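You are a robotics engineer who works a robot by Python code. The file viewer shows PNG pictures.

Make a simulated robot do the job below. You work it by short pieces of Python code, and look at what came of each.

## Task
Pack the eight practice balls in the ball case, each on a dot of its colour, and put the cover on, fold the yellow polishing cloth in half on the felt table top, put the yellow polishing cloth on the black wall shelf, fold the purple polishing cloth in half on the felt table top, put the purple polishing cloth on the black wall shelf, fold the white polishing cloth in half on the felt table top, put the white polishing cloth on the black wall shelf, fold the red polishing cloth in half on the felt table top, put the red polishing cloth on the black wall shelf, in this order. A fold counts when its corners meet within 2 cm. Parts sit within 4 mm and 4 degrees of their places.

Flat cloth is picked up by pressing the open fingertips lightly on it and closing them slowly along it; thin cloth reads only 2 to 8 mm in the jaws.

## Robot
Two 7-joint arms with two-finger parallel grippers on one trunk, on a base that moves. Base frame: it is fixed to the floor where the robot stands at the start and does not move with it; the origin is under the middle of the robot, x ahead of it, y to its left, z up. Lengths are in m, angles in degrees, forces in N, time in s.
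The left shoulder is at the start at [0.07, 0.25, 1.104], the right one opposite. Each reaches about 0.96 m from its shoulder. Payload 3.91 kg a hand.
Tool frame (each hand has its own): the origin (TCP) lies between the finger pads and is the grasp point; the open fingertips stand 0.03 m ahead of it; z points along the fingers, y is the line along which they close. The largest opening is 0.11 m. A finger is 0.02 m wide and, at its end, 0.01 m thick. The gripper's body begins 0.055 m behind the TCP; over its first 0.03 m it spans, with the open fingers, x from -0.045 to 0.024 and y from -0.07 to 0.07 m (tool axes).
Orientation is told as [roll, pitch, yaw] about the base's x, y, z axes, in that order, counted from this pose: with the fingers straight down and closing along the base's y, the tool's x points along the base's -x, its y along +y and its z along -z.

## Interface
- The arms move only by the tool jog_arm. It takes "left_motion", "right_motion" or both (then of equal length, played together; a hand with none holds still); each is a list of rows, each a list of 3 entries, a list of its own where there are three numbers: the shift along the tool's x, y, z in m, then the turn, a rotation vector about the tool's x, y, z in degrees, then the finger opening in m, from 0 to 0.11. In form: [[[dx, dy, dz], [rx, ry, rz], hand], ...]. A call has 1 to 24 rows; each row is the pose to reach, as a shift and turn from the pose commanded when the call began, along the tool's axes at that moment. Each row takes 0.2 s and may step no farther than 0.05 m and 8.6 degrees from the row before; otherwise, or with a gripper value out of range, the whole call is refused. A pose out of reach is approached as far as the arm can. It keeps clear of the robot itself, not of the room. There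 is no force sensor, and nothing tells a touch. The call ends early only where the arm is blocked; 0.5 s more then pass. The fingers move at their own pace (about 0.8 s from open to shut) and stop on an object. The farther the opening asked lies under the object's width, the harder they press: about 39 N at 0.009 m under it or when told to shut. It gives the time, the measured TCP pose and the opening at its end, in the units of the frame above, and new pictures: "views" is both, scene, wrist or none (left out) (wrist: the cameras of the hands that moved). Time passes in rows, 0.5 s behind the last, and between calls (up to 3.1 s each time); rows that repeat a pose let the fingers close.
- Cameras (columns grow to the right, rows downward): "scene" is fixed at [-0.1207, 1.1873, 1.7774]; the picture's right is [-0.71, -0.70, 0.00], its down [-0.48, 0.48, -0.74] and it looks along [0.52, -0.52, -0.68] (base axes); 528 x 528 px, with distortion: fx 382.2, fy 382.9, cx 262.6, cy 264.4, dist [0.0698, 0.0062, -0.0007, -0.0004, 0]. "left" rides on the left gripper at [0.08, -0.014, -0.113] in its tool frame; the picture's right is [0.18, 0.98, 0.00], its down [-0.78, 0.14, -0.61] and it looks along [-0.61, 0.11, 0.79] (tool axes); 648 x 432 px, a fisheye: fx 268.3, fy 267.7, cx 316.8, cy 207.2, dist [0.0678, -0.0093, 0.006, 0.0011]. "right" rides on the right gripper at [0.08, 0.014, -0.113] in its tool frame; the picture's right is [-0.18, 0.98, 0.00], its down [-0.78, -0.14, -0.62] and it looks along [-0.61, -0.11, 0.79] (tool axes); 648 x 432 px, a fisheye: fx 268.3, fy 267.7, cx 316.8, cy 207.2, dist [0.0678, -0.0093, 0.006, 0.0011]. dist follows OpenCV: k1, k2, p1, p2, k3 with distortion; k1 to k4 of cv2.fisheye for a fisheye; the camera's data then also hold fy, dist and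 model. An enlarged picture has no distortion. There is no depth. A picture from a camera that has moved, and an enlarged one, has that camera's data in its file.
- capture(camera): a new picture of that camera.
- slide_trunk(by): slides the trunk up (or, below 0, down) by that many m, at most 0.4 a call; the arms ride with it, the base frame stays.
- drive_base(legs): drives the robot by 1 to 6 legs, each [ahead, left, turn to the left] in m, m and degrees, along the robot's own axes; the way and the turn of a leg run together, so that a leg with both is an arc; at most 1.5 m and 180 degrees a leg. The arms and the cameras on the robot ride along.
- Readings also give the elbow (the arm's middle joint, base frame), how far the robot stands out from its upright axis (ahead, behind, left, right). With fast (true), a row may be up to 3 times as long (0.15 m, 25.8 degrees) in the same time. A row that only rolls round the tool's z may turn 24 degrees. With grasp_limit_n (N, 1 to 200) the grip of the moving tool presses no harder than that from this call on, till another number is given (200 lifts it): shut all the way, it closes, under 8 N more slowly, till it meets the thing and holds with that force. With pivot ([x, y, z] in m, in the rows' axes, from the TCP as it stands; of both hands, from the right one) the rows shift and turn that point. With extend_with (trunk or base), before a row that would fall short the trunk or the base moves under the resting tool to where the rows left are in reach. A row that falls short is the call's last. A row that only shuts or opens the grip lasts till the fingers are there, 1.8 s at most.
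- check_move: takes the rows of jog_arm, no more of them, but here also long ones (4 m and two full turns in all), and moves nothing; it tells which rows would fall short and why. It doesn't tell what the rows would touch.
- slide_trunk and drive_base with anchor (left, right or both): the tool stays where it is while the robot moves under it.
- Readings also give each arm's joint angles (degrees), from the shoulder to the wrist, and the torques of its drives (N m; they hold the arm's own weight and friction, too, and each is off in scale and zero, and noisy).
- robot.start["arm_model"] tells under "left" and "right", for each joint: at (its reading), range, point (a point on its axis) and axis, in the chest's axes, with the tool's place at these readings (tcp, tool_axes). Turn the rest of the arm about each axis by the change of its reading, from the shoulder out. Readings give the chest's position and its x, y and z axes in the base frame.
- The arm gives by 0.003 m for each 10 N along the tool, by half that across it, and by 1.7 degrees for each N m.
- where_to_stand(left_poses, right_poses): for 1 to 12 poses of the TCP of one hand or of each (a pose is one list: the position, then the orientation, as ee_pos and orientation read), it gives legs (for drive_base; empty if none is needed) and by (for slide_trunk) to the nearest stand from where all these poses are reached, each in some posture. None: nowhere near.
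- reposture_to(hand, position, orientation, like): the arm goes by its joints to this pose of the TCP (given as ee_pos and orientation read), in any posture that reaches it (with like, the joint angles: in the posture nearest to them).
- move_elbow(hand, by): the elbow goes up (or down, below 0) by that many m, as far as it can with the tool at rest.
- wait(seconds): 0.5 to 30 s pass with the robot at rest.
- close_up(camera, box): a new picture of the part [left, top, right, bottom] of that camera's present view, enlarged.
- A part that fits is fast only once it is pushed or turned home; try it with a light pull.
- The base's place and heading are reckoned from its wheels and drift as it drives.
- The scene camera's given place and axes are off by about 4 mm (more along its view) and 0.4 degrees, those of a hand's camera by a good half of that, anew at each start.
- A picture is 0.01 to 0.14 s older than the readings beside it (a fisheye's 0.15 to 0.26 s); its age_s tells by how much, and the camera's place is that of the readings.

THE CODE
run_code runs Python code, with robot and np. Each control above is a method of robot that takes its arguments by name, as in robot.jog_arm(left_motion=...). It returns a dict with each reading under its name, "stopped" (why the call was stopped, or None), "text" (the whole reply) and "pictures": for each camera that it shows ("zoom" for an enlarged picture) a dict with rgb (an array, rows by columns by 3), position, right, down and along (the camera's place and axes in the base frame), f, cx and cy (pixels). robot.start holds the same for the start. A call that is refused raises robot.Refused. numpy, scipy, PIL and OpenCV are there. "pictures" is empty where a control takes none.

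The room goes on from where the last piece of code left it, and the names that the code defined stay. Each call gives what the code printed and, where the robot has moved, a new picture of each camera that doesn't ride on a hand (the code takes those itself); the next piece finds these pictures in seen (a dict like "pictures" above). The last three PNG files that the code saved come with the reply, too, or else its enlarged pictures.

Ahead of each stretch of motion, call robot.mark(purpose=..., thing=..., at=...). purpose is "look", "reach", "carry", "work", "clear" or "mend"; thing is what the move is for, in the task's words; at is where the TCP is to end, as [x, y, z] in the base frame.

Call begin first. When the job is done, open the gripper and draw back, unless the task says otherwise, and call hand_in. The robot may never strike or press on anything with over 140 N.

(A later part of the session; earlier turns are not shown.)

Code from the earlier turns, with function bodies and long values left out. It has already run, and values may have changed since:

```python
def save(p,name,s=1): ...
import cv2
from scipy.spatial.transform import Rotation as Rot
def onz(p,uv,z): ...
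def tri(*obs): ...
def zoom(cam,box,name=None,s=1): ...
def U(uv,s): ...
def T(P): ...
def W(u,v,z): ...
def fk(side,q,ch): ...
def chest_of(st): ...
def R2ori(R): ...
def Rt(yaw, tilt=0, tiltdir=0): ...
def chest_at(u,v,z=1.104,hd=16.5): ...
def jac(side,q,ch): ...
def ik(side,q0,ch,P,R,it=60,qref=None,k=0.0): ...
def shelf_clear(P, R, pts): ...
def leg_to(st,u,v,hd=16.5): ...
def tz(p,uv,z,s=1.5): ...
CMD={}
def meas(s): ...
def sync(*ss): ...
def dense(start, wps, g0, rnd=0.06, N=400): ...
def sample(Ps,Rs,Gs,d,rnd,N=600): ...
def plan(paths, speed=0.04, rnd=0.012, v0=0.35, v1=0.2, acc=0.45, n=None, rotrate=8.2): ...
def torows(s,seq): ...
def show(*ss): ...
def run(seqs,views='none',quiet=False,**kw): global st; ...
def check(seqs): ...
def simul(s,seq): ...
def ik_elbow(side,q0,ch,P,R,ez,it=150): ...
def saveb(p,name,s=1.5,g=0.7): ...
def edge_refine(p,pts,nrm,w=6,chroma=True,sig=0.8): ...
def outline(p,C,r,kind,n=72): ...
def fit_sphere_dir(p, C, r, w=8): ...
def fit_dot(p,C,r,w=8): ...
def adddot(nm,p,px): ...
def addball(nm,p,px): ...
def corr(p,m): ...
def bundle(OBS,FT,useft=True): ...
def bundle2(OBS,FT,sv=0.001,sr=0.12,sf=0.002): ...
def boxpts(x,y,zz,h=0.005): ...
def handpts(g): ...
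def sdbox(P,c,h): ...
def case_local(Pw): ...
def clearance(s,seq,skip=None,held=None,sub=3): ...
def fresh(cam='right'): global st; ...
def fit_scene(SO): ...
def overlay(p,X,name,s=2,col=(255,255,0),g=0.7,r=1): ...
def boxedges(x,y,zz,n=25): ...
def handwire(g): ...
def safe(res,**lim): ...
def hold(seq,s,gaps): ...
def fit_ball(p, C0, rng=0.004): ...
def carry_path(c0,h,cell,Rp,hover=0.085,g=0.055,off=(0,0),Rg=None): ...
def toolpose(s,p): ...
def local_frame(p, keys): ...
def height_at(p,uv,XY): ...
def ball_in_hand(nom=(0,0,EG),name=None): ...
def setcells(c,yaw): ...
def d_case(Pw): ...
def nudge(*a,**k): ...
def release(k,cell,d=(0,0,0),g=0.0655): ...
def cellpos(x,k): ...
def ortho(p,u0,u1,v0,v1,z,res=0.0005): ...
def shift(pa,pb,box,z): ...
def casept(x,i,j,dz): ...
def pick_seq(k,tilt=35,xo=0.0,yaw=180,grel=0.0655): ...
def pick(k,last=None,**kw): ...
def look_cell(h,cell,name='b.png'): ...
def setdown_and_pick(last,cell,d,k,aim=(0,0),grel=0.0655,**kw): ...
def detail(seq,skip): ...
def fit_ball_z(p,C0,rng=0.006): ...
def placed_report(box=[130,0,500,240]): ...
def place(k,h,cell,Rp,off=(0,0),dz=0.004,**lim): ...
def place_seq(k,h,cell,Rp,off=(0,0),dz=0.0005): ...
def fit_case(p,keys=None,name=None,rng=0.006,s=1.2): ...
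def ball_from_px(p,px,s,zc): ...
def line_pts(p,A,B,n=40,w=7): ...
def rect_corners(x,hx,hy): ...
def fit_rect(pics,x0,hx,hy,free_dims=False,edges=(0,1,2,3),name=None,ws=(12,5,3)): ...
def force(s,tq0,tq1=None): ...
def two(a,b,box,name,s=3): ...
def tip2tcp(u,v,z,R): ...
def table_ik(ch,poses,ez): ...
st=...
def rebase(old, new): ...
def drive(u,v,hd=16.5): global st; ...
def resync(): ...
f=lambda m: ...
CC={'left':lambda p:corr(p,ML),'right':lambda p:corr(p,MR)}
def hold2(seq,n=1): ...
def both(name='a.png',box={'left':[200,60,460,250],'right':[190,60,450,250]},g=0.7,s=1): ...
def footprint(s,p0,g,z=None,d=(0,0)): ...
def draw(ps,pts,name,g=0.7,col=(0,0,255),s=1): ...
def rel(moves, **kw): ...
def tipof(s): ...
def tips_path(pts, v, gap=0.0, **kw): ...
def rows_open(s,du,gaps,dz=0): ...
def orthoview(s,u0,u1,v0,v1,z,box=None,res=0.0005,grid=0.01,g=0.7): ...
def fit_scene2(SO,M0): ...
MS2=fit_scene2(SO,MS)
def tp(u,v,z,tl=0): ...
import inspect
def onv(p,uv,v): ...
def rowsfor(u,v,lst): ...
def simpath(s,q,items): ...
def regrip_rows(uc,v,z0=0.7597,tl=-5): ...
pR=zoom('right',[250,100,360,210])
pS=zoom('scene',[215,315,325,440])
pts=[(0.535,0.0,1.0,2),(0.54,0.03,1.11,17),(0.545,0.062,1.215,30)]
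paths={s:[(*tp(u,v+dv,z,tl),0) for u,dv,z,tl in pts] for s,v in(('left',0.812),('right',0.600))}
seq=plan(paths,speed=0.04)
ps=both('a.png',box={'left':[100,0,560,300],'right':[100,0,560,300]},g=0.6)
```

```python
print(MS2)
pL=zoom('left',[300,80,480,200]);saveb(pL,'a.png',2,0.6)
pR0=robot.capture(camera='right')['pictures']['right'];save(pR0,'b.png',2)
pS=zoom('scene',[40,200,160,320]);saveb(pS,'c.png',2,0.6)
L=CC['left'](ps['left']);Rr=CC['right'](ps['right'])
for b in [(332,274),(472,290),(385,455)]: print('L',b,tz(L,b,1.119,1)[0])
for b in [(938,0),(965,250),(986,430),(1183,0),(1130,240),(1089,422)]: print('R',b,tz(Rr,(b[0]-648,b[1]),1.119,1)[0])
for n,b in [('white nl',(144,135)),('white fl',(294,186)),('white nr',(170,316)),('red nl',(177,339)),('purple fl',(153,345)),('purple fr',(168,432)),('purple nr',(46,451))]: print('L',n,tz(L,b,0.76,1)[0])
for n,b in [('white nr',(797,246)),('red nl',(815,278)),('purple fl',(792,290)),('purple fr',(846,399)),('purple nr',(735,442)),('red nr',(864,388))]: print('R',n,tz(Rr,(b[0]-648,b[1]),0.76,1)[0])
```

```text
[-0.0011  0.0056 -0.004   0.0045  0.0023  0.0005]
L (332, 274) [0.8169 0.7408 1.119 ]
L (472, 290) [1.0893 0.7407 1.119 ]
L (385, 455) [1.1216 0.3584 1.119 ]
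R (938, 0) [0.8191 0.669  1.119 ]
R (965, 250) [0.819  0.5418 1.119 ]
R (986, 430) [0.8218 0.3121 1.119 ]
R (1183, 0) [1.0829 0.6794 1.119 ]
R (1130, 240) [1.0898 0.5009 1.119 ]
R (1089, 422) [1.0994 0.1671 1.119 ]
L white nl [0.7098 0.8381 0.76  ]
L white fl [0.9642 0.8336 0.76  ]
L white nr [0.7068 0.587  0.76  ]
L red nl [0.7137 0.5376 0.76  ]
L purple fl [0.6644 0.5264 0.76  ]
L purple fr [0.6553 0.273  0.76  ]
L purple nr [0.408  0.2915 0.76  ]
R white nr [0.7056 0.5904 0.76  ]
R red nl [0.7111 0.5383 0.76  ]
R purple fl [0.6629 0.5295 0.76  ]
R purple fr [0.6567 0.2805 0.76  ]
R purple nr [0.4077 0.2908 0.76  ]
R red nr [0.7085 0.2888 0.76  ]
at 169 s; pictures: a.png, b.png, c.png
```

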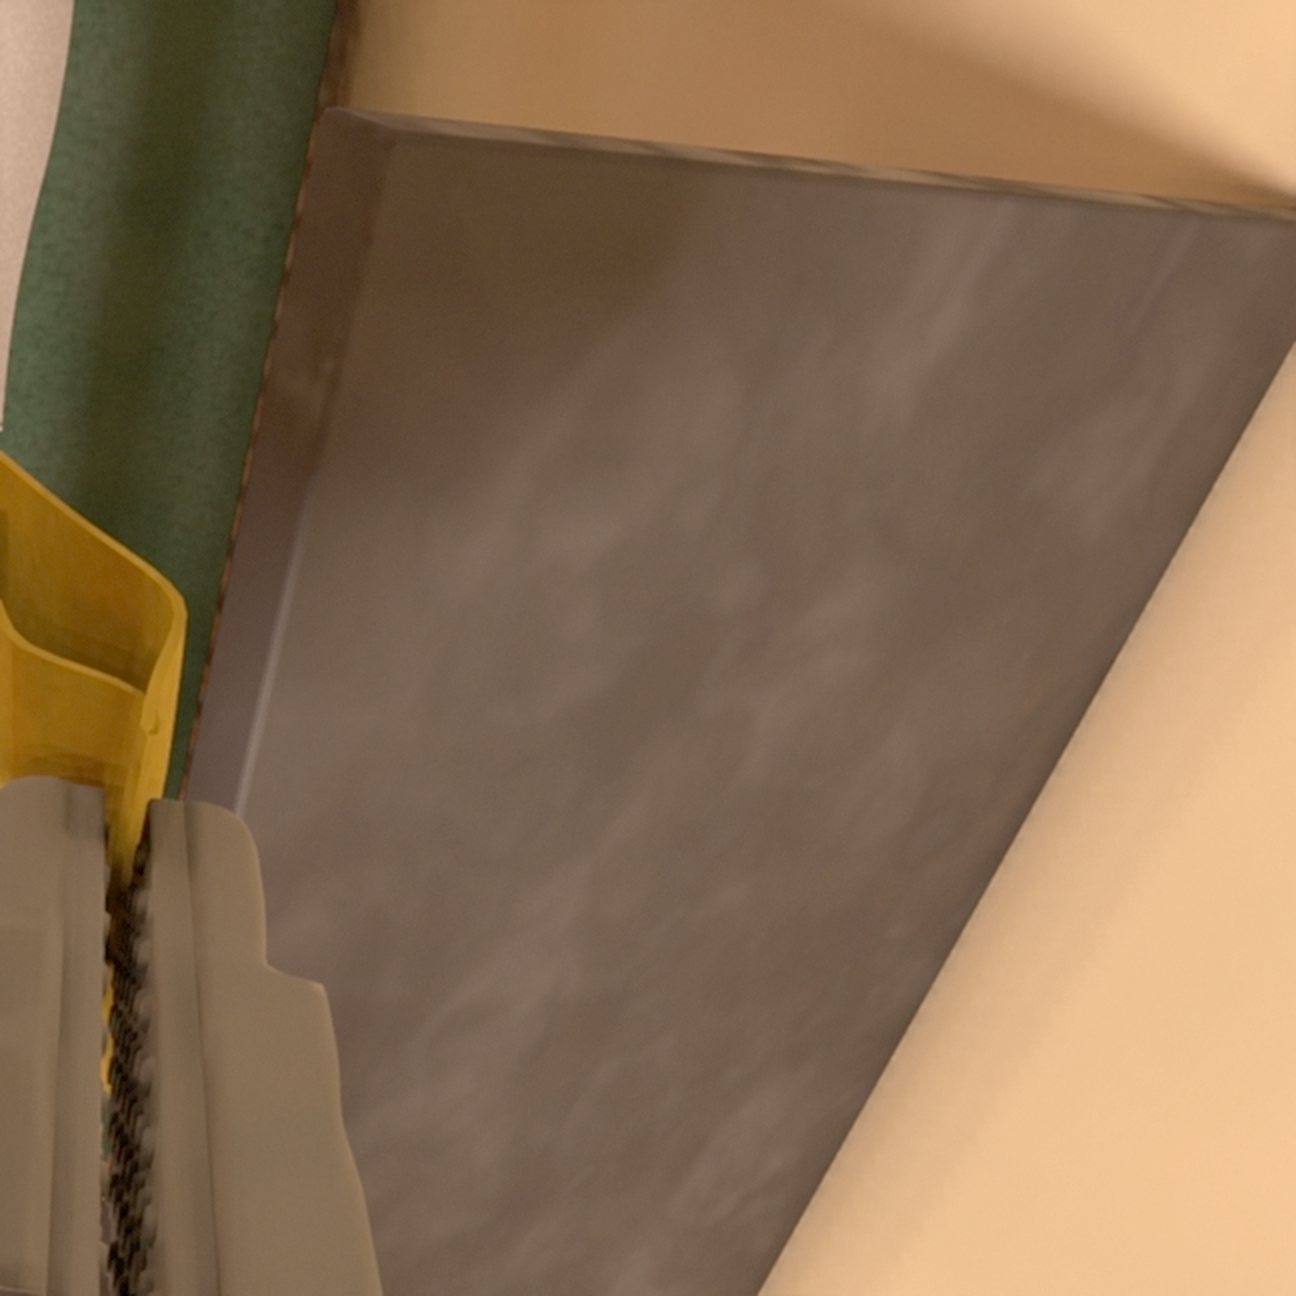

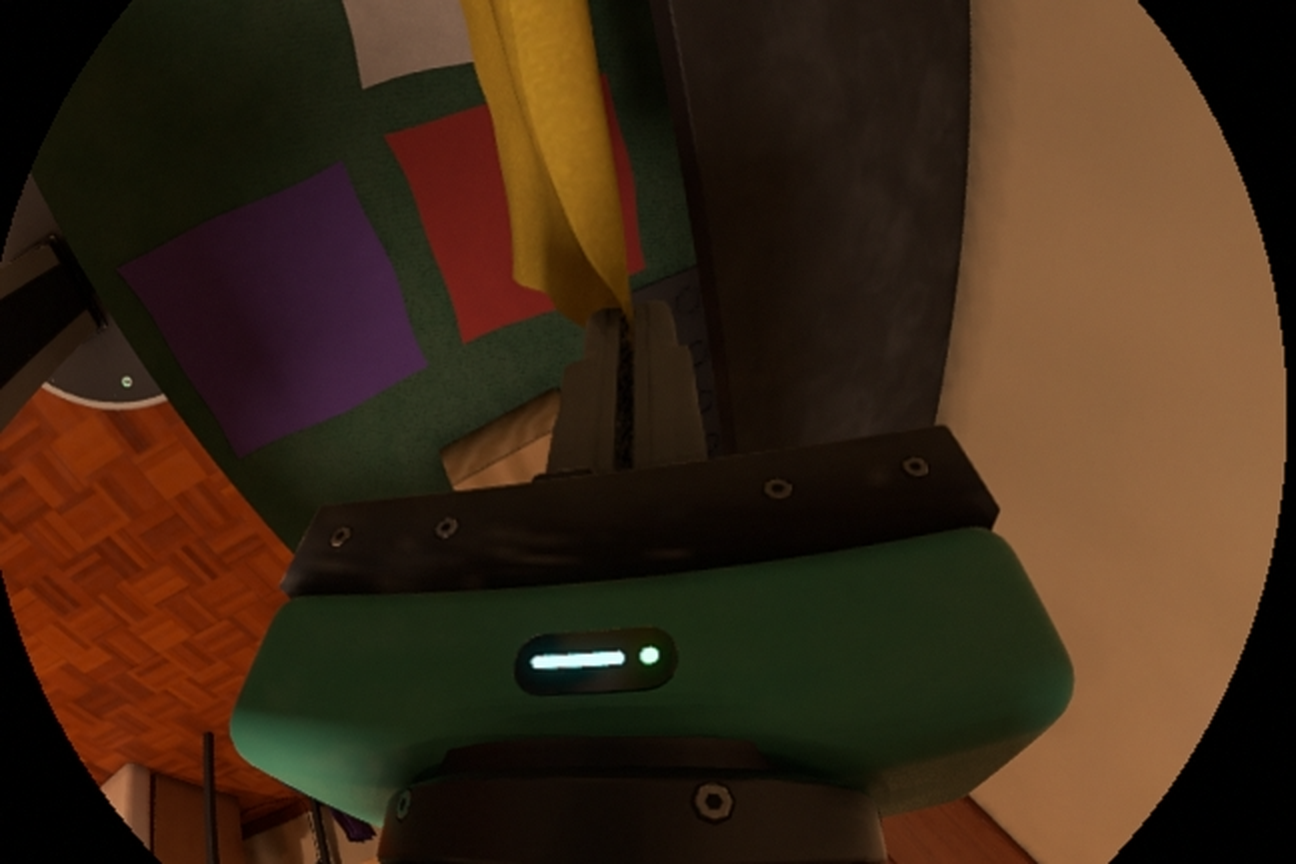

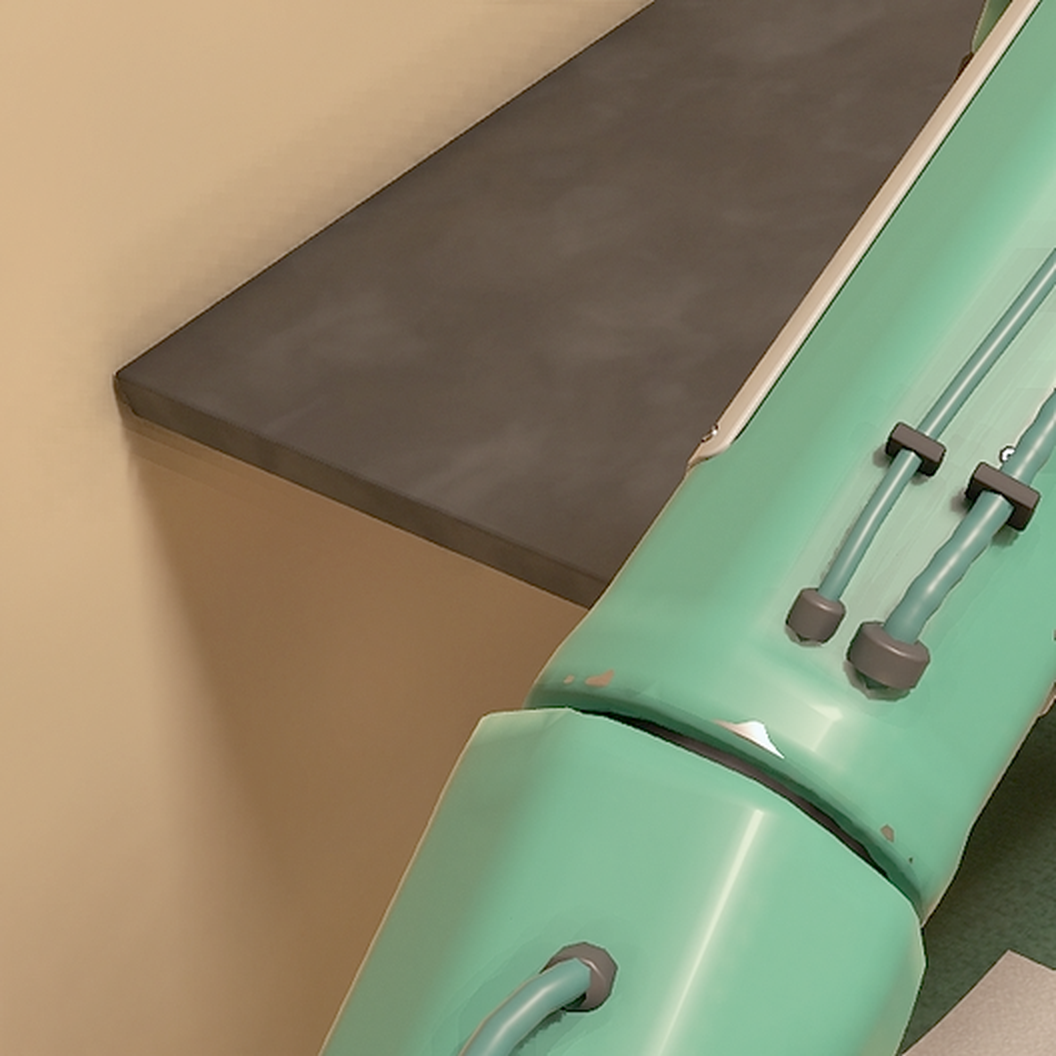

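```python
pL2=zoom('left',[400,130,500,230]);saveb(pL2,'a.png',2,0.6)
Lz=CC['left'](pL)
print('front-left top',tz(Lz,(388,143),1.119,2),'front edge',tz(Lz,(240,810),1.119,2),'back',tz(Lz,(1295,340),1.119,2),tz(Lz,(757,1295),1.119,2),'left edge',tz(Lz,(1200,218),1.119,2))
S=corr(pS,MS2);print(tz(S,(117,375),1.119,2),tz(S,(605,582),1.119,2),tz(S,(655,0),1.119,2))
# shelf edge lines in the hand pictures
def edge_pts(p,rows,x0,x1):
    g=p['rgb'].astype(float).mean(2);out=[]
    for y in rows:
        r=cv2.GaussianBlur(g[y-1:y+2].mean(0)[None],(5,1),1)[0];d=np.diff(r[x0:x1]);i=np.argmax(d);out.append((x0+i+0.5,y))
    return np.array(out)
e=edge_pts(ps['right'],range(10,420,50),430,600);print(T(onz(Rr,e,1.119)))
e=edge_pts(ps['left'],range(300,450,25),380,500);print(T(onz(L,e,1.119)))
```

```text
front-left top [[0.8195 0.7387 1.119 ]] front edge [[0.8211 0.6329 1.119 ]] back [[1.0931 0.7193 1.119 ]] [[1.0975 0.4099 1.119 ]] left edge [[1.03   0.7408 1.119 ]]
[[1.0827 0.7419 1.119 ]] [[0.8854 0.7405 1.119 ]] [[1.0847 0.5123 1.119 ]]
[[1.0843 0.6744 1.119 ]
 [1.0837 0.6472 1.119 ]
 [1.085  0.6154 1.119 ]
 [1.0844 0.578  1.119 ]
 [1.086  0.533  1.119 ]
 [1.0854 0.4785 1.119 ]
 [1.0875 0.4099 1.119 ]
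 [1.087  0.323  1.119 ]
 [1.09   0.2061 1.119 ]]
[[1.0928 0.7268 1.119 ]
 [1.0905 0.6886 1.119 ]
 [1.0911 0.6452 1.119 ]
 [1.0919 0.5952 1.119 ]
 [1.0929 0.5372 1.119 ]
 [1.0939 0.4689 1.119 ]]
at 169 s; pictures: a.png
```

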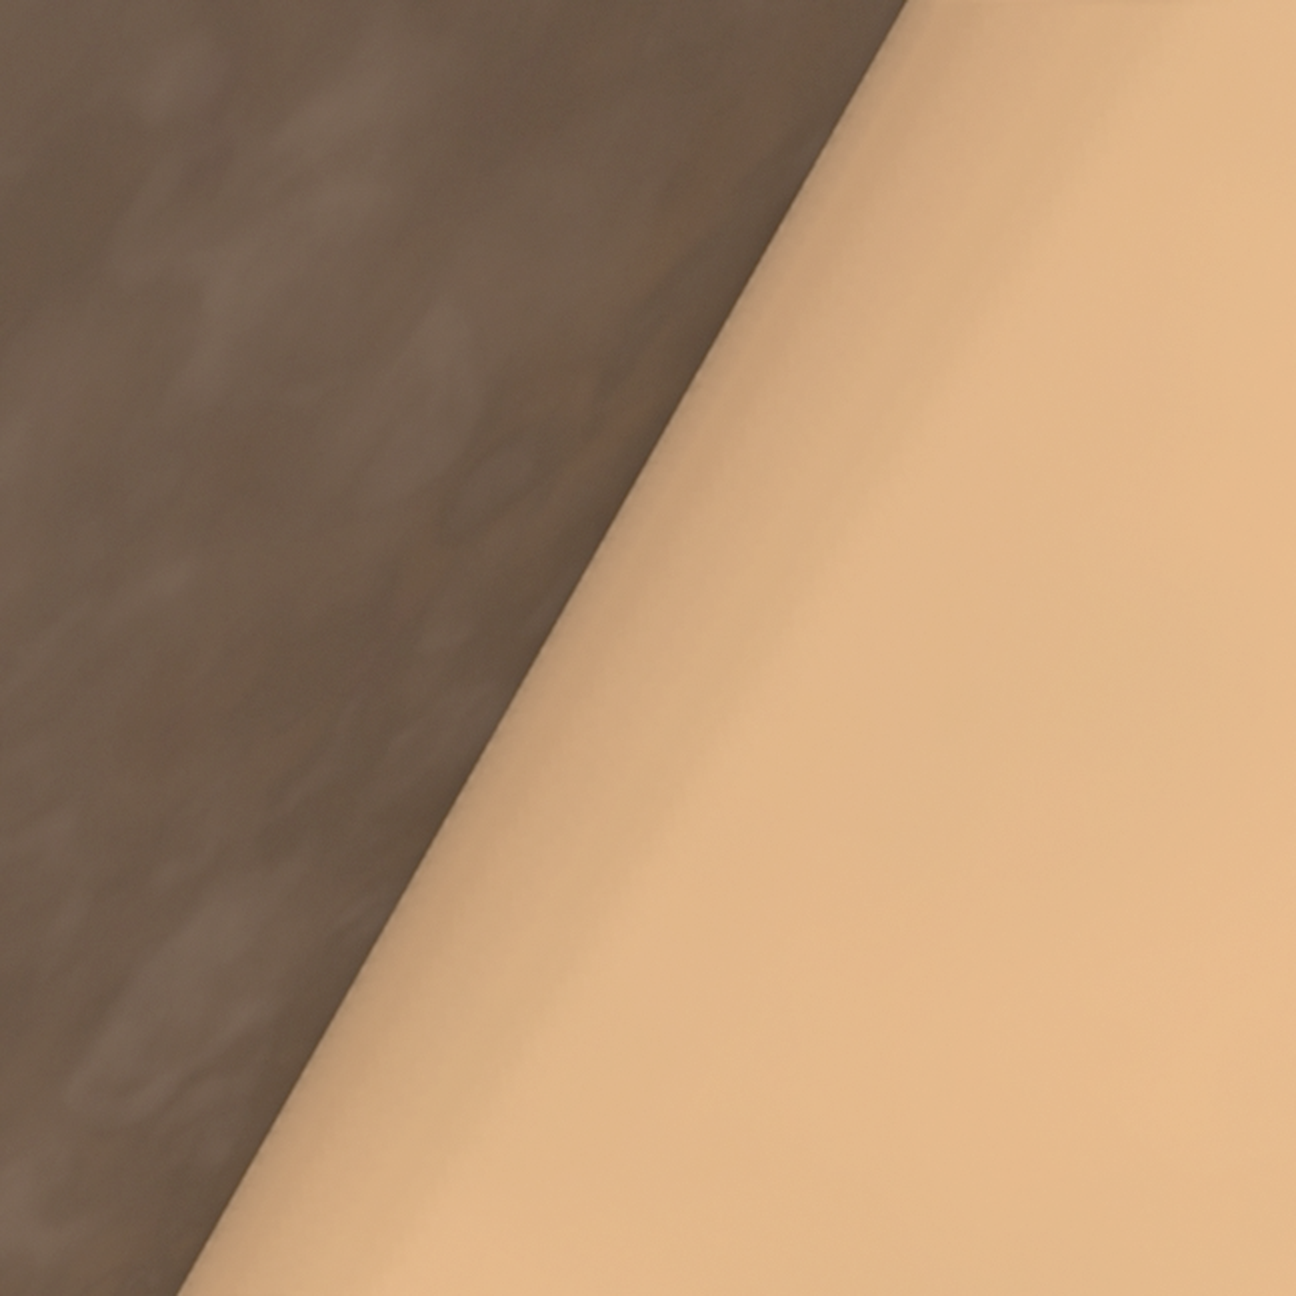

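```python
pts=[(0.82,1.205,32),(0.90,1.187,35),(0.98,1.162,38),(1.035,1.141,40)]
paths={s:[(*tp(u,v,z,tl),0) for u,z,tl in pts] for s,v in(('left',0.697),('right',0.486))}
seq=hold2(plan(paths,speed=0.028),1)
check(seq)
for s in seq: print(simul(s,seq[s])[-1])
run(seq)
ps=both('a.png',box={'left':[100,30,480,300],'right':[100,30,480,300]},g=0.6)
pS=zoom('scene',[40,140,200,300]);saveb(pS,'c.png',2,0.6)
```

```text
15 rows: every row is in reach
(array([ 91.,  26., -84.,  71.,  59., -68., -41.]), np.float64(0.0), array([0.62, 0.94, 1.27]), np.float64(0.039))
(array([ 103.,   11., -108.,   63., -106.,   59.,  -30.]), np.float64(0.0), array([0.64, 0.22, 1.35]), np.float64(0.039))
left t 173.1 uvz [1.0152 0.6948 1.1646] err mm [-0.5 -2.2  0.6] deg 0.2 gap 0.0027 q [90.9, 26.4, -83.8, 71.7, 59.1, -68.9, -40.6] elbow [0.615 0.942 1.271] chest z 1.2648
right t 173.1 uvz [1.014  0.4832 1.164 ] err mm [-1.7 -2.8  0. ] deg 0.22 gap 0.0027 q [103.7, 12.2, -107.4, 64.7, -106.3, 59.0, -29.2] elbow [0.63  0.214 1.351] chest z 1.2648
at 173 s; pictures: scene, a.png, c.png
```

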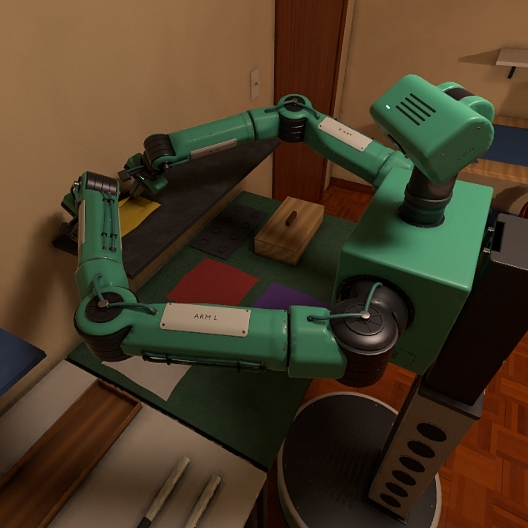

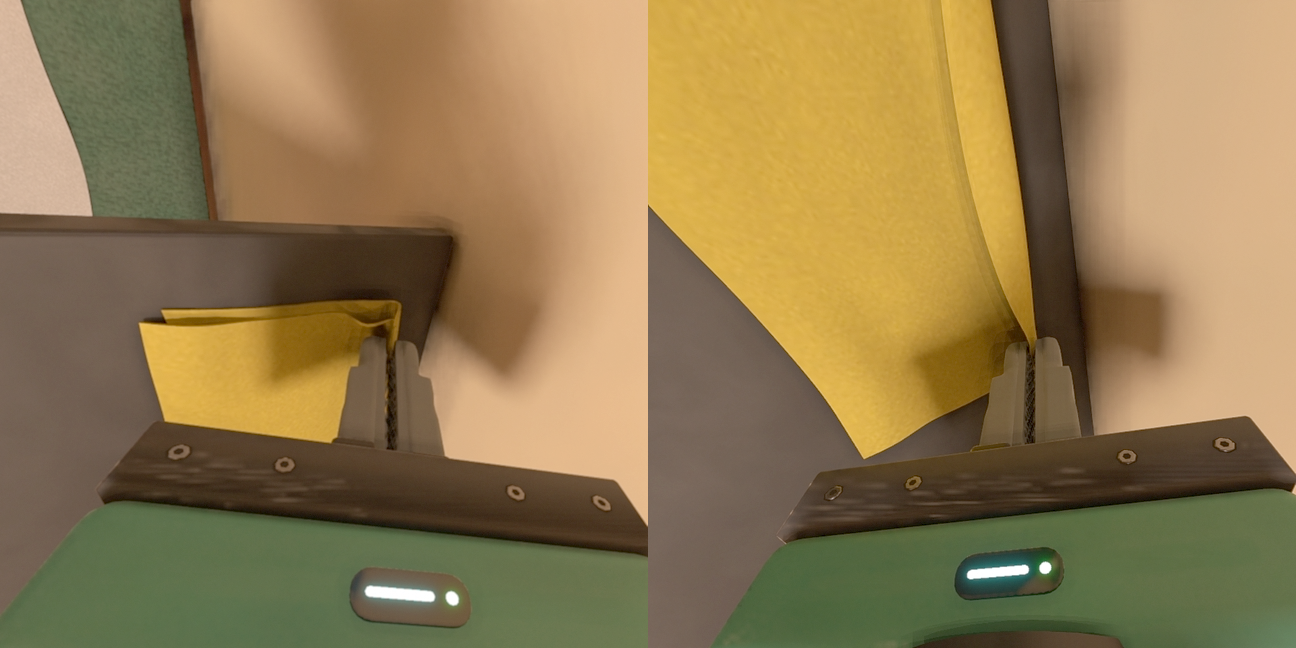

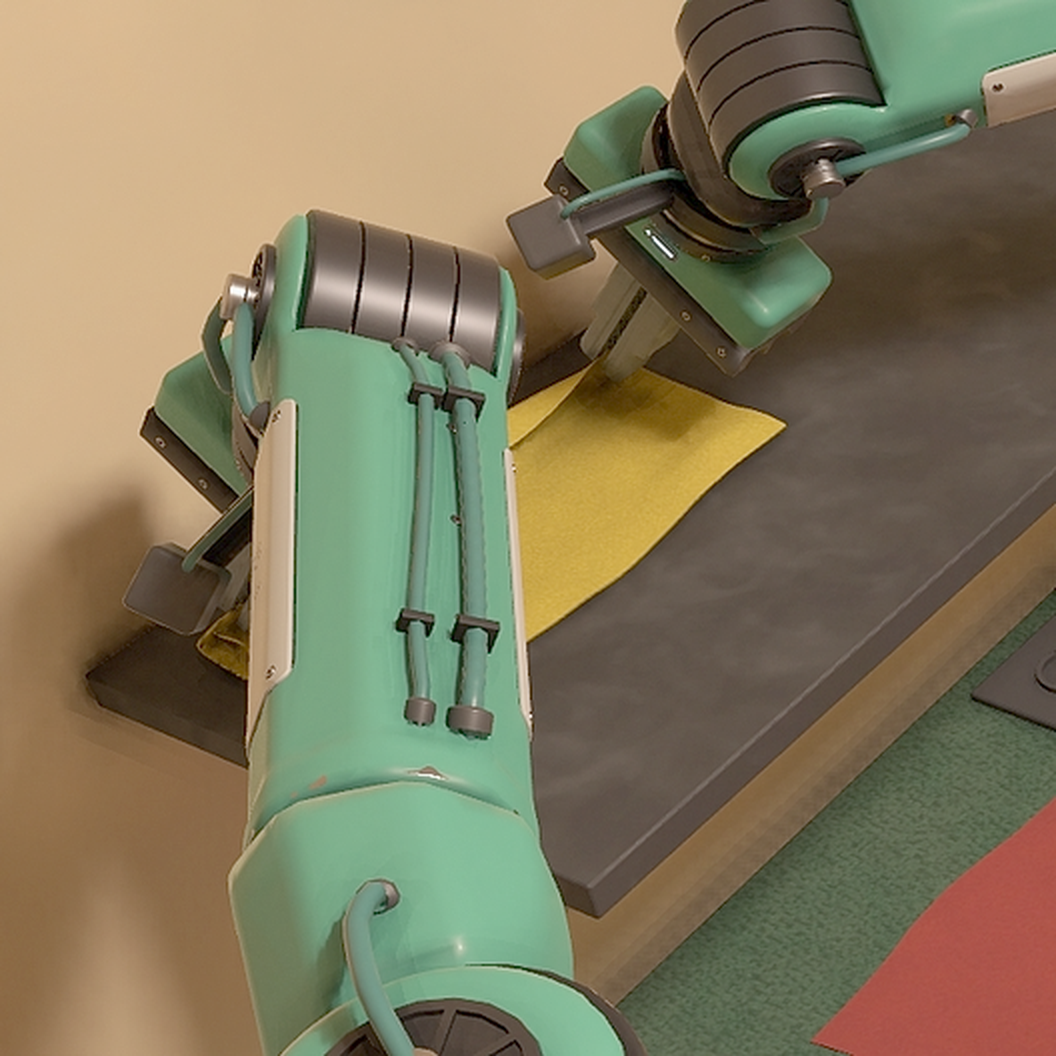

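```python
L2=CC['left'](ps['left']);R2=CC['right'](ps['right']);S=corr(pS,MS2)
X,e=tri((L,(472,290)),(L2,(454,237)));print('back-left corner',T(X),e)
X,e=tri((S,U((85,677),2)),(L2,(454,237)));print('back-left corner S',T(X),e)
X,e=tri((S,U((787,426),2)),(R2,(865-648,458)));print('right top corner',T(X),e)
for zz in(1.116,1.119,1.122):
    print(zz,'L',tz(L2,(454,237),zz,1)[0],tz(L2,(421,370),zz,1)[0],'R',tz(R2,(1049-648,0),zz,1)[0],tz(R2,(1094-648,430),zz,1)[0])
print('L corners',tz(L2,(162,309),1.12,1),tz(L2,(139,323),1.121,1))
print('R corner',tz(R2,(865-648,458),1.121,1))
```

```text
back-left corner [[1.0876 0.7417 1.1194]] [0.001, 0.001]
back-left corner S [[1.0821 0.7434 1.1213]] [0.0015, 0.0015]
right top corner [[0.9482 0.4668 1.1182]] [0.0003, 0.0003]
1.116 L [1.0913 0.7419 1.116 ] [1.0949 0.6579 1.116 ] R [1.093  0.6068 1.116 ] [1.0952 0.3777 1.116 ]
1.119 L [1.0874 0.7427 1.119 ] [1.091  0.6607 1.119 ] R [1.0901 0.6059 1.119 ] [1.0922 0.3815 1.119 ]
1.122 L [1.0836 0.7434 1.122 ] [1.0871 0.6635 1.122 ] R [1.0872 0.6049 1.122 ] [1.0893 0.3852 1.122 ]
L corners [[0.9518 0.7201 1.12  ]] [[0.9447 0.7168 1.121 ]]
R corner [[0.9482 0.4682 1.121 ]]
at 173 s; pictures: none, as the robot has not moved
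```

```python
VV={'left':0.698,'right':0.487}
seq={s:[(*tp(u,v,z,40),0) for u,z in[(1.045,1.138),(1.055,1.134),(1.060,1.1315),(1.061,1.131)]] for s,v in VV.items()}
run(seq,quiet=True)
robot.mark(purpose='clear',thing='yellow polishing cloth',at=list(W(0.99,0.698,1.21)))
seq={s:[(*tp(u,v,z,40),g) for u,z,g in[(1.061,1.131,0.007),(1.0605,1.133,0.013),(1.056,1.141,0.016),(1.045,1.156,0.018),(1.025,1.178,0.022),(1.008,1.192,0.026),(1.003,1.195,0.03),(1.003,1.195,0.03)]] for s,v in VV.items()}
run(seq)
ps=both('a.png',box={'left':[130,30,430,260],'right':[130,30,430,260]},g=0.6)
pS=zoom('scene',[40,140,200,300]);saveb(pS,'c.png',2,0.6)
```

```text
left t 176.7 uvz [0.9814 0.6982 1.2172] err mm [-2.3  0.2 -0.8] deg 0.28 gap 0.0305 q [94.8, 29.6, -82.2, 78.8, 61.2, -74.5, -38.8] elbow [0.603 0.962 1.297] chest z 1.2647
right t 176.7 uvz [0.9832 0.484  1.2162] err mm [-0.5 -3.  -1.8] deg 0.42 gap 0.03 q [109.0, 14.7, -106.4, 71.6, -104.7, 63.6, -26.4] elbow [0.618 0.198 1.388] chest z 1.2647
at 177 s; pictures: scene, a.png, c.png
```

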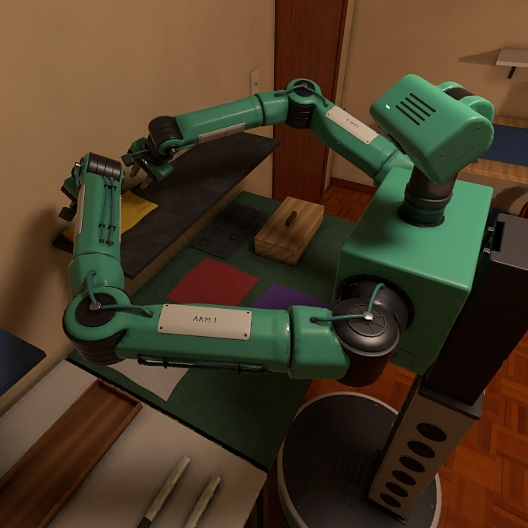

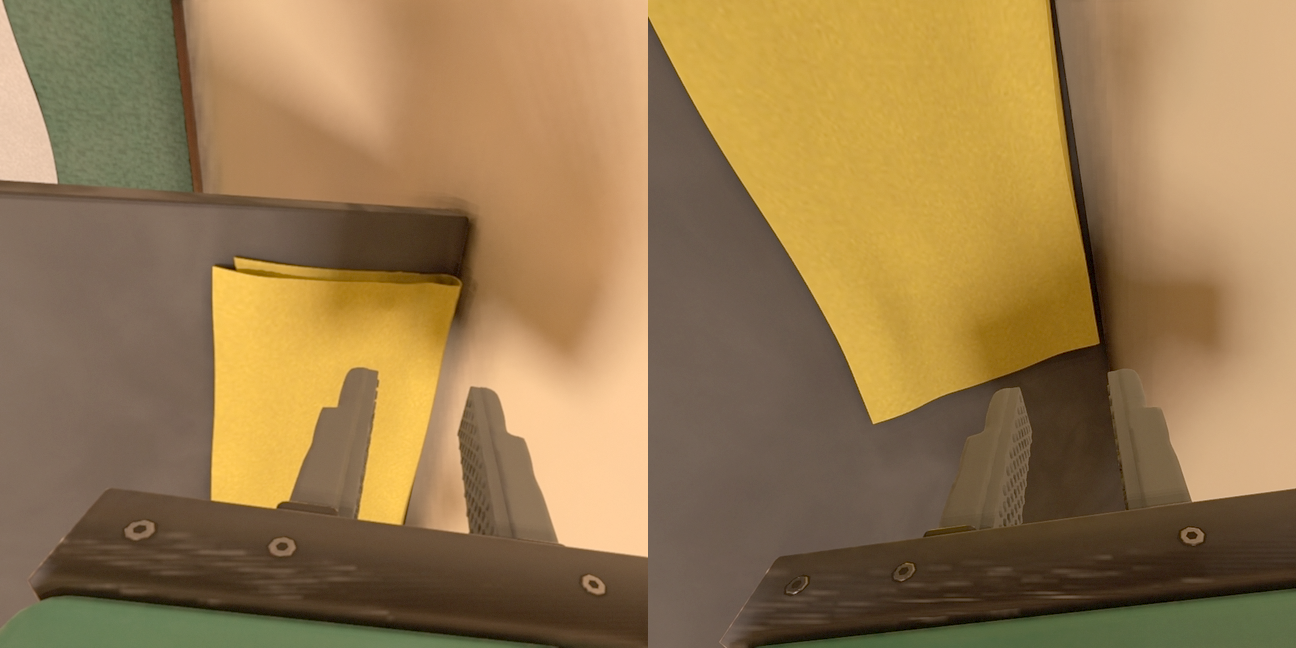

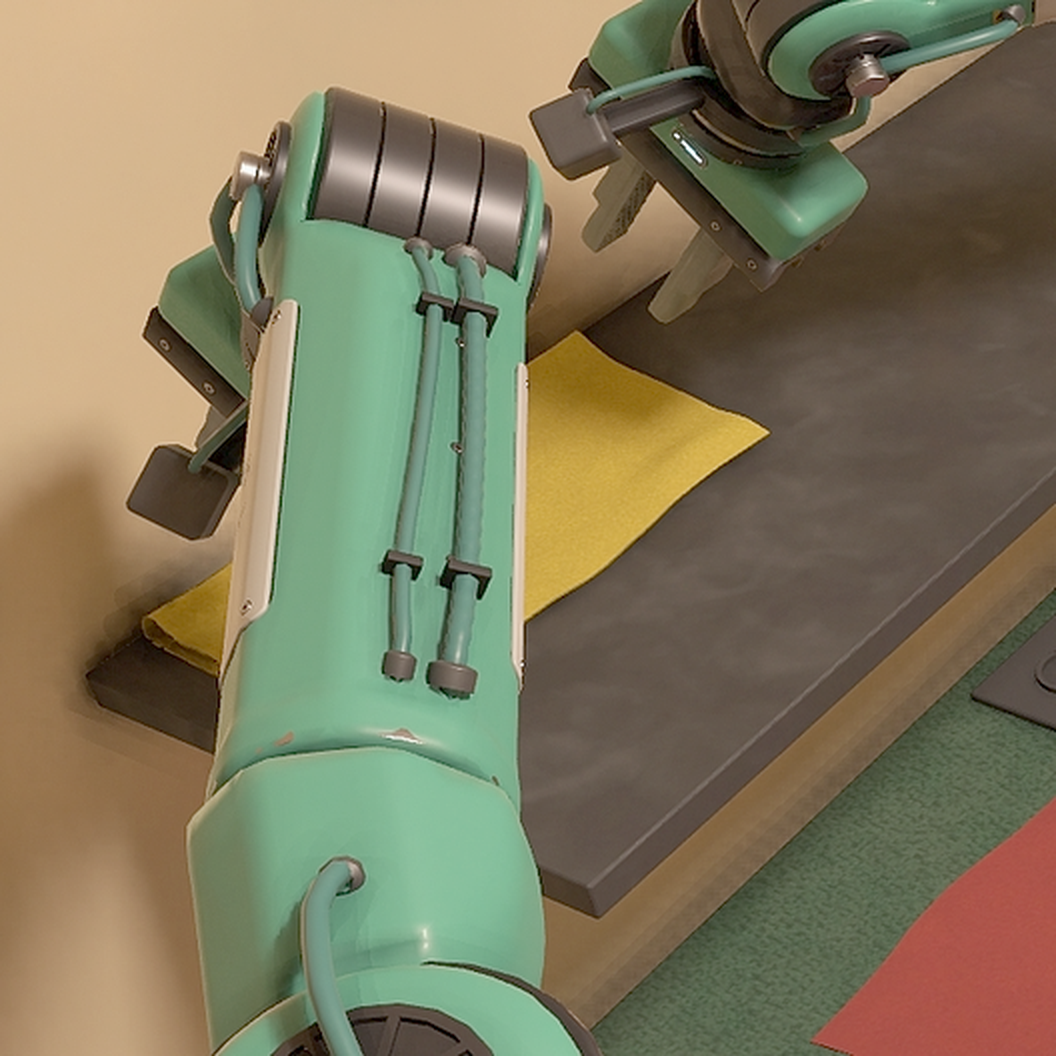

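```python
L2=CC['left'](ps['left']);R2=CC['right'](ps['right']);S=corr(pS,MS2)
print('L bottom',tz(L2,(235,258),1.12,1),'L top',tz(L2,(212,267),1.122,1),'L crease',tz(L2,(461,282),1.128,1))
X,e=tri((S,U((770,432),2)),(R2,(873-648,424)));print('right top corner',T(X),e)
X,e=tri((S,U((581,331),2)),(R2,(1099-648,344)));print('right crease',T(X),e)
for b in [(830,322),(760,215),(650,20)]: print(tz(R2,(b[0]-648,b[1]),1.121,1))
for b in [(214,400),(211,498)]: print(tz(L2,b,1.121,1))
```

```text
L bottom [[0.9687 0.7256 1.12  ]] L top [[0.9596 0.7233 1.122 ]] L crease [[1.0818 0.7153 1.128 ]]
right top corner [[0.95   0.4782 1.1201]] [0.0014, 0.0014]
right crease [[1.0695 0.4678 1.1333]] [0.0026, 0.0026]
[[0.9541 0.5235 1.121 ]]
[[0.95   0.5603 1.121 ]]
[[0.9486 0.6058 1.121 ]]
[[0.9554 0.6701 1.121 ]]
[[0.9488 0.6175 1.121 ]]
at 177 s; pictures: none, as the robot has not moved
```

```python
ch=chest_of(st);qr=np.array(st['right_joint angles']);ql=np.array(st['left_joint angles'])
def spheres(s,q,ch):
    P,R,pts,_=fk(s,q,ch)
    it=[(pts[3]+(pts[5]-pts[3])*t,0.06) for t in np.linspace(0,0.9,6)]+[(pts[5],0.068),(pts[6],0.045)]
    it+=[(P+R@np.array(o),r) for o,r in [((0.08,0,-0.113),0.03),((-0.01,0.045,-0.085),0.04),((-0.01,-0.045,-0.085),0.04),((0,0,0.015),0.02),((0,0,-0.02),0.03)]]
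    return it,P,R,pts
def flipcheck(qa,qb,ql,ch):
    Ls=spheres('left',ql,ch)[0];P0=fk('right',qa,ch)[0];P1=fk('right',qb,ch)[0]
    for t in np.linspace(0,1,9):
        it,P,R,pts=spheres('right',qa+(qb-qa)*t,ch)
        dl=min(np.linalg.norm(a-b)-r-r2 for a,r in it for b,r2 in Ls);wall=min(1.088-T(a)[0][0]-r for a,r in it)
        d=P1-P0;tt=np.clip((P-P0)@d/(d@d),0,1)
        print('%.2f'%t,T(P)[0].round(3),'left %.3f wall %.3f shelf %.3f off %.3f'%(dl,wall,shelf_clear(P,R,pts),np.linalg.norm(P-P0-tt*d)))
for tgt in [(0.90,0.40,1.21,35),(0.84,0.36,1.21,35)]:
    R=Rt(90,tgt[3]);P=tip2tcp(*tgt[:3],R)
    qb,e,pts=ik_elbow('right',ql,ch,P,R,1.30);print(qb.round(0),e)
    flipcheck(qr,qb,ql,ch)
```

```text
[ 95.  32. -78.  95.  65. -87. -29.] 2.0911986881268816e-13
0.00 [0.983 0.482 1.218] left 0.058 wall 0.076 shelf 0.092 off 0.000
0.12 [0.945 0.567 1.225] left 0.020 wall 0.106 shelf 0.099 off 0.093
0.25 [0.918 0.621 1.279] left 0.005 wall 0.124 shelf 0.138 off 0.165
0.38 [0.917 0.629 1.351] left -0.001 wall 0.132 shelf 0.175 off 0.208
0.50 [0.941 0.593 1.4  ] left 0.038 wall 0.117 shelf 0.179 off 0.217
0.62 [0.971 0.534 1.403] left 0.081 wall 0.084 shelf 0.180 off 0.193
0.75 [0.981 0.475 1.36 ] left 0.123 wall 0.073 shelf 0.156 off 0.140
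0.88 [0.952 0.43  1.293] left 0.155 wall 0.103 shelf 0.130 off 0.071
1.00 [0.883 0.4   1.235] left 0.173 wall 0.177 shelf 0.120 off 0.000
[ 96.  41. -78. 108.  67. -89. -25.] 2.9030475382966385e-14
0.00 [0.983 0.482 1.218] left 0.058 wall 0.076 shelf 0.092 off 0.000
0.12 [0.939 0.563 1.224] left 0.025 wall 0.111 shelf 0.099 off 0.092
0.25 [0.905 0.612 1.279] left 0.007 wall 0.135 shelf 0.139 off 0.163
0.38 [0.898 0.614 1.352] left -0.004 wall 0.150 shelf 0.174 off 0.206
0.50 [0.915 0.573 1.401] left 0.047 wall 0.143 shelf 0.179 off 0.214
0.62 [0.938 0.51  1.403] left 0.108 wall 0.118 shelf 0.178 off 0.189
0.75 [0.939 0.448 1.359] left 0.150 wall 0.114 shelf 0.155 off 0.135
0.88 [0.901 0.399 1.292] left 0.187 wall 0.154 shelf 0.131 off 0.067
1.00 [0.823 0.36  1.235] left 0.224 wall 0.237 shelf 0.140 off 0.000
at 177 s; pictures: none, as the robot has not moved
```

```python
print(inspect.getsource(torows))
robot.mark(purpose='look',thing='yellow polishing cloth',at=list(W(0.95,0.47,1.215)))
P0,R0=CMD['right'];P1=P0+W(-0.03,-0.015,0)
fr=np.cumsum([0.09,0.13,0.13,0.13,0.13,0.13,0.13,0.13]);fr/=fr[-1]
seq={'right':[(P0+(P1-P0)*f,R0@Rot.from_euler('z',179.9*f,degrees=True).as_matrix(),0.03) for f in fr]}
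seq=hold2(seq,1)
print(torows('right',seq['right'])[-1])
check(seq)
run(seq)
pR=zoom('right',[200,50,440,260]);saveb(pR,'a.png',2,0.6)
```

```text
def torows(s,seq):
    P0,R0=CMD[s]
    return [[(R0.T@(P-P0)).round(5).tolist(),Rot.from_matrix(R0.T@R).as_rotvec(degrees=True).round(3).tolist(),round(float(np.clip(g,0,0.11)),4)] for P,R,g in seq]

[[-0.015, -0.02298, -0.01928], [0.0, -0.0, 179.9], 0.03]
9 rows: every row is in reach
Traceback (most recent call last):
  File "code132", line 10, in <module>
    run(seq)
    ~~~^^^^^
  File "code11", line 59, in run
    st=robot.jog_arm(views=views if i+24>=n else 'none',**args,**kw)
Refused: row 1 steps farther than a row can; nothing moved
at 177 s; pictures: scene
```

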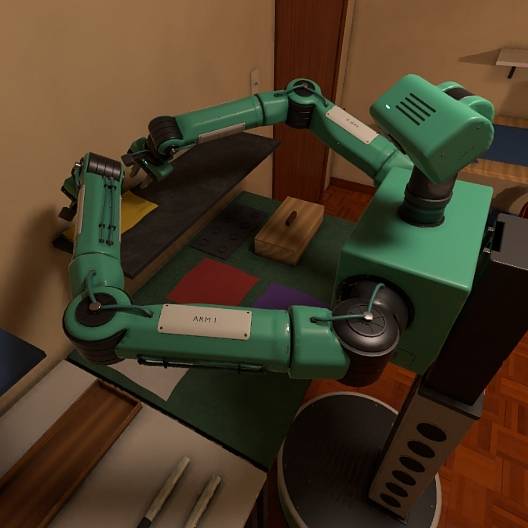

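```python
robot.mark(purpose='look',thing='yellow polishing cloth',at=list(P0))
seq=hold2({'right':[(P0,R0@Rot.from_euler('z',179.9*f,degrees=True).as_matrix(),0.03) for f in fr]},1)
run(seq)
pR=zoom('right',[200,50,440,260]);saveb(pR,'a.png',2,0.6)
```

```text
right t 179.0 uvz [0.9828 0.4852 1.2169] err mm [-1.  -1.8 -1.1] deg 0.12 gap 0.03 q [98.3, 15.9, -87.9, 71.4, -117.6, 74.2, 148.7] elbow [0.631 0.189 1.324] chest z 1.264
at 179 s; pictures: scene, a.png
```

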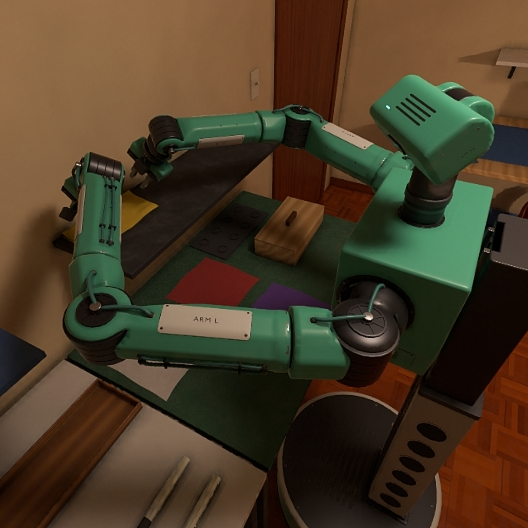

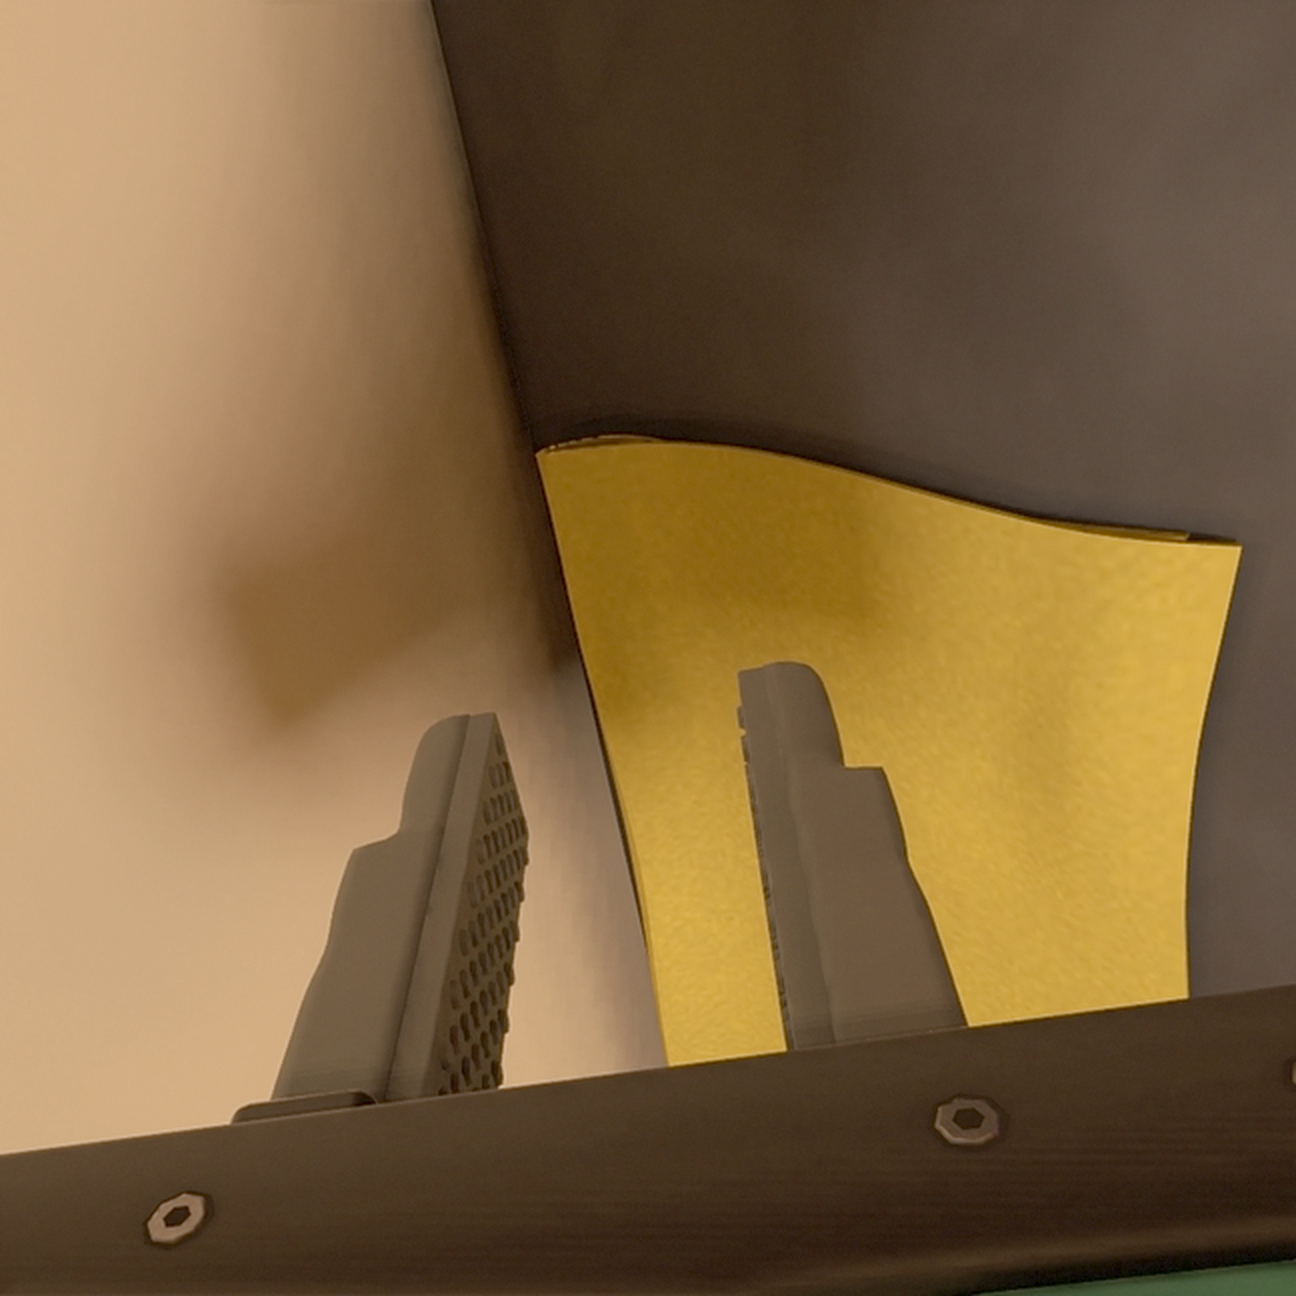

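```python
R2=CC['right'](pR);print(tz(R2,(1188,535),1.12,2),tz(R2,(1241,545),1.121,2))
YAW={'left':270,'right':90}
def tps(s,u,v,z,tl=0): R=Rt(YAW[s],tl);return tip2tcp(u,v,z,R),R
bx=T([st['robot x, y, heading'][0],st['robot x, y, heading'][1],0])[0];print(bx)
def virt(base,pts,vc,half=0.106):
    du,dv=bx[0]-base[0],bx[1]-base[1]
    return {s:[(*tps(s,u+du,vc+sg*half+dv,z,tl),0.03) for u,z,tl in pts] for s,sg in(('left',1),('right',-1))}
for b in (0.0,-0.05):
    seq=virt((b,0.41),[(0.70,1.19,30),(0.58,1.0,15),(0.535,0.80,0),(0.535,0.76,0),(0.45,0.89,0),(0.55,0.845,0),(0.612,0.765,-5),(0.57,0.9,0),(0.57,1.05,15),(0.57,1.215,30)],0.41)
    check(seq)
    q=np.array(st['right_joint angles'])
    for P,R,g in seq['right']:
        for ez in (1.12,1.25):
            q2,e,pts=ik_elbow('right',q,chest_of(st),P,R,ez);print(T(P)[0].round(2),ez,q2.round(0).astype(int),round(e,3),end=' | ')
        print()
```

```text
[[0.9582 0.4788 1.12  ]] [[0.9507 0.4791 1.121 ]]
[0.1757 0.5338 0.    ]
10 rows: every row is in reach
[0.86 0.43 1.22] 1.12 [  68   14  -40   96 -143  115  135] 0.006 | [0.86 0.43 1.22] 1.25 [  87   27  -68   96 -119   97  151] 0.0 | 
[0.75 0.43 1.03] 1.12 [  65   31  -67  110 -122  100  159] 0.0 | [0.75 0.43 1.03] 1.25 [  88   34  -96  110 -109   81  168] 0.0 | 
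[0.71 0.43 0.83] 1.12 [  67   30  -96   97 -113   76  161] 0.0 | [0.71 0.43 0.83] 1.25 [  90   21 -128   97  -96   52  168] 0.0 | 
[0.71 0.43 0.79] 1.12 [  67   28 -103   93 -113   69  161] 0.0 | [0.71 0.43 0.79] 1.25 [  90   16 -137   93  -93   43  168] 0.0 | 
[0.63 0.43 0.92] 1.12 [  65   36  -86  118 -114   90  172] 0.0 | [0.63 0.43 0.92] 1.25 [  67   36  -89  118 -112   88  172] 0.062 | 
[0.73 0.43 0.88] 1.12 [  66   31  -88   98 -112   83  159] 0.0 | [0.73 0.43 0.88] 1.25 [  90   25 -120   98  -95   60  164] 0.0 | 
[0.79 0.43 0.79] 1.12 [  68   22  -98   74 -102   72  145] 0.0 | [0.79 0.43 0.79] 1.25 [  90   10 -140   74  -66   46  142] 0.0 | 
[0.75 0.43 0.93] 1.12 [  66   30  -79   98 -111   91  156] 0.0 | [0.75 0.43 0.93] 1.25 [  89   28 -110   98  -94   70  161] 0.0 | 
[0.74 0.43 1.08] 1.12 [  65   29  -60  113 -120  109  159] 0.0 | [0.74 0.43 1.08] 1.25 [  88   35  -87  113 -106   89  168] 0.0 | 
[0.73 0.43 1.24] 1.12 [  81   28  -56  117 -117  115  163] 0.049 | [0.73 0.43 1.24] 1.25 [  86   31  -62  117 -113  110  166] 0.0 | 
10 rows: every row is in reach
[0.91 0.43 1.22] 1.12 [  67    6  -31   85 -156  113  123] 0.0 | [0.91 0.43 1.22] 1.25 [  87   24  -67   85 -121   94  144] 0.0 | 
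[0.8  0.43 1.03] 1.12 [  65   28  -65  101 -123   99  153] 0.0 | [0.8  0.43 1.03] 1.25 [  88   31  -95  101 -107   79  162] 0.0 | 
[0.76 0.43 0.83] 1.12 [  67   27  -94   88 -110   75  154] 0.0 | [0.76 0.43 0.83] 1.25 [  90   19 -129   88  -88   51  158] 0.0 | 
[0.76 0.43 0.79] 1.12 [  68   25 -100   84 -109   69  154] 0.0 | [0.76 0.43 0.79] 1.25 [  90   13 -138   84  -83   43  157] 0.0 | 
[0.68 0.43 0.92] 1.12 [  65   34  -84  110 -112   90  165] 0.0 | [0.68 0.43 0.92] 1.25 [  89   31 -113  110  -99   68  171] 0.0 | 
[0.78 0.43 0.88] 1.12 [  67   27  -86   89 -111   83  152] 0.0 | [0.78 0.43 0.88] 1.25 [  90   23 -120   89  -90   60  156] 0.0 | 
[0.84 0.43 0.79] 1.12 [ 69  17 -97  61 -99  73 137] 0.0 | [0.84 0.43 0.79] 1.25 [  90    3 -147   61  -49   47  128] 0.001 | 
[0.8  0.43 0.93] 1.12 [  66   26  -77   88 -111   91  149] 0.0 | [0.8  0.43 0.93] 1.25 [  89   25 -110   88  -90   69  153] 0.0 | 
[0.79 0.43 1.08] 1.12 [  65   26  -58  103 -123  107  152] 0.0 | [0.79 0.43 1.08] 1.25 [  88   32  -87  103 -106   87  161] 0.0 | 
[0.78 0.43 1.24] 1.12 [  78   24  -52  109 -124  115  154] 0.038 | [0.78 0.43 1.24] 1.25 [  87   29  -63  109 -116  106  159] 0.0 |
at 179 s; pictures: scene
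```

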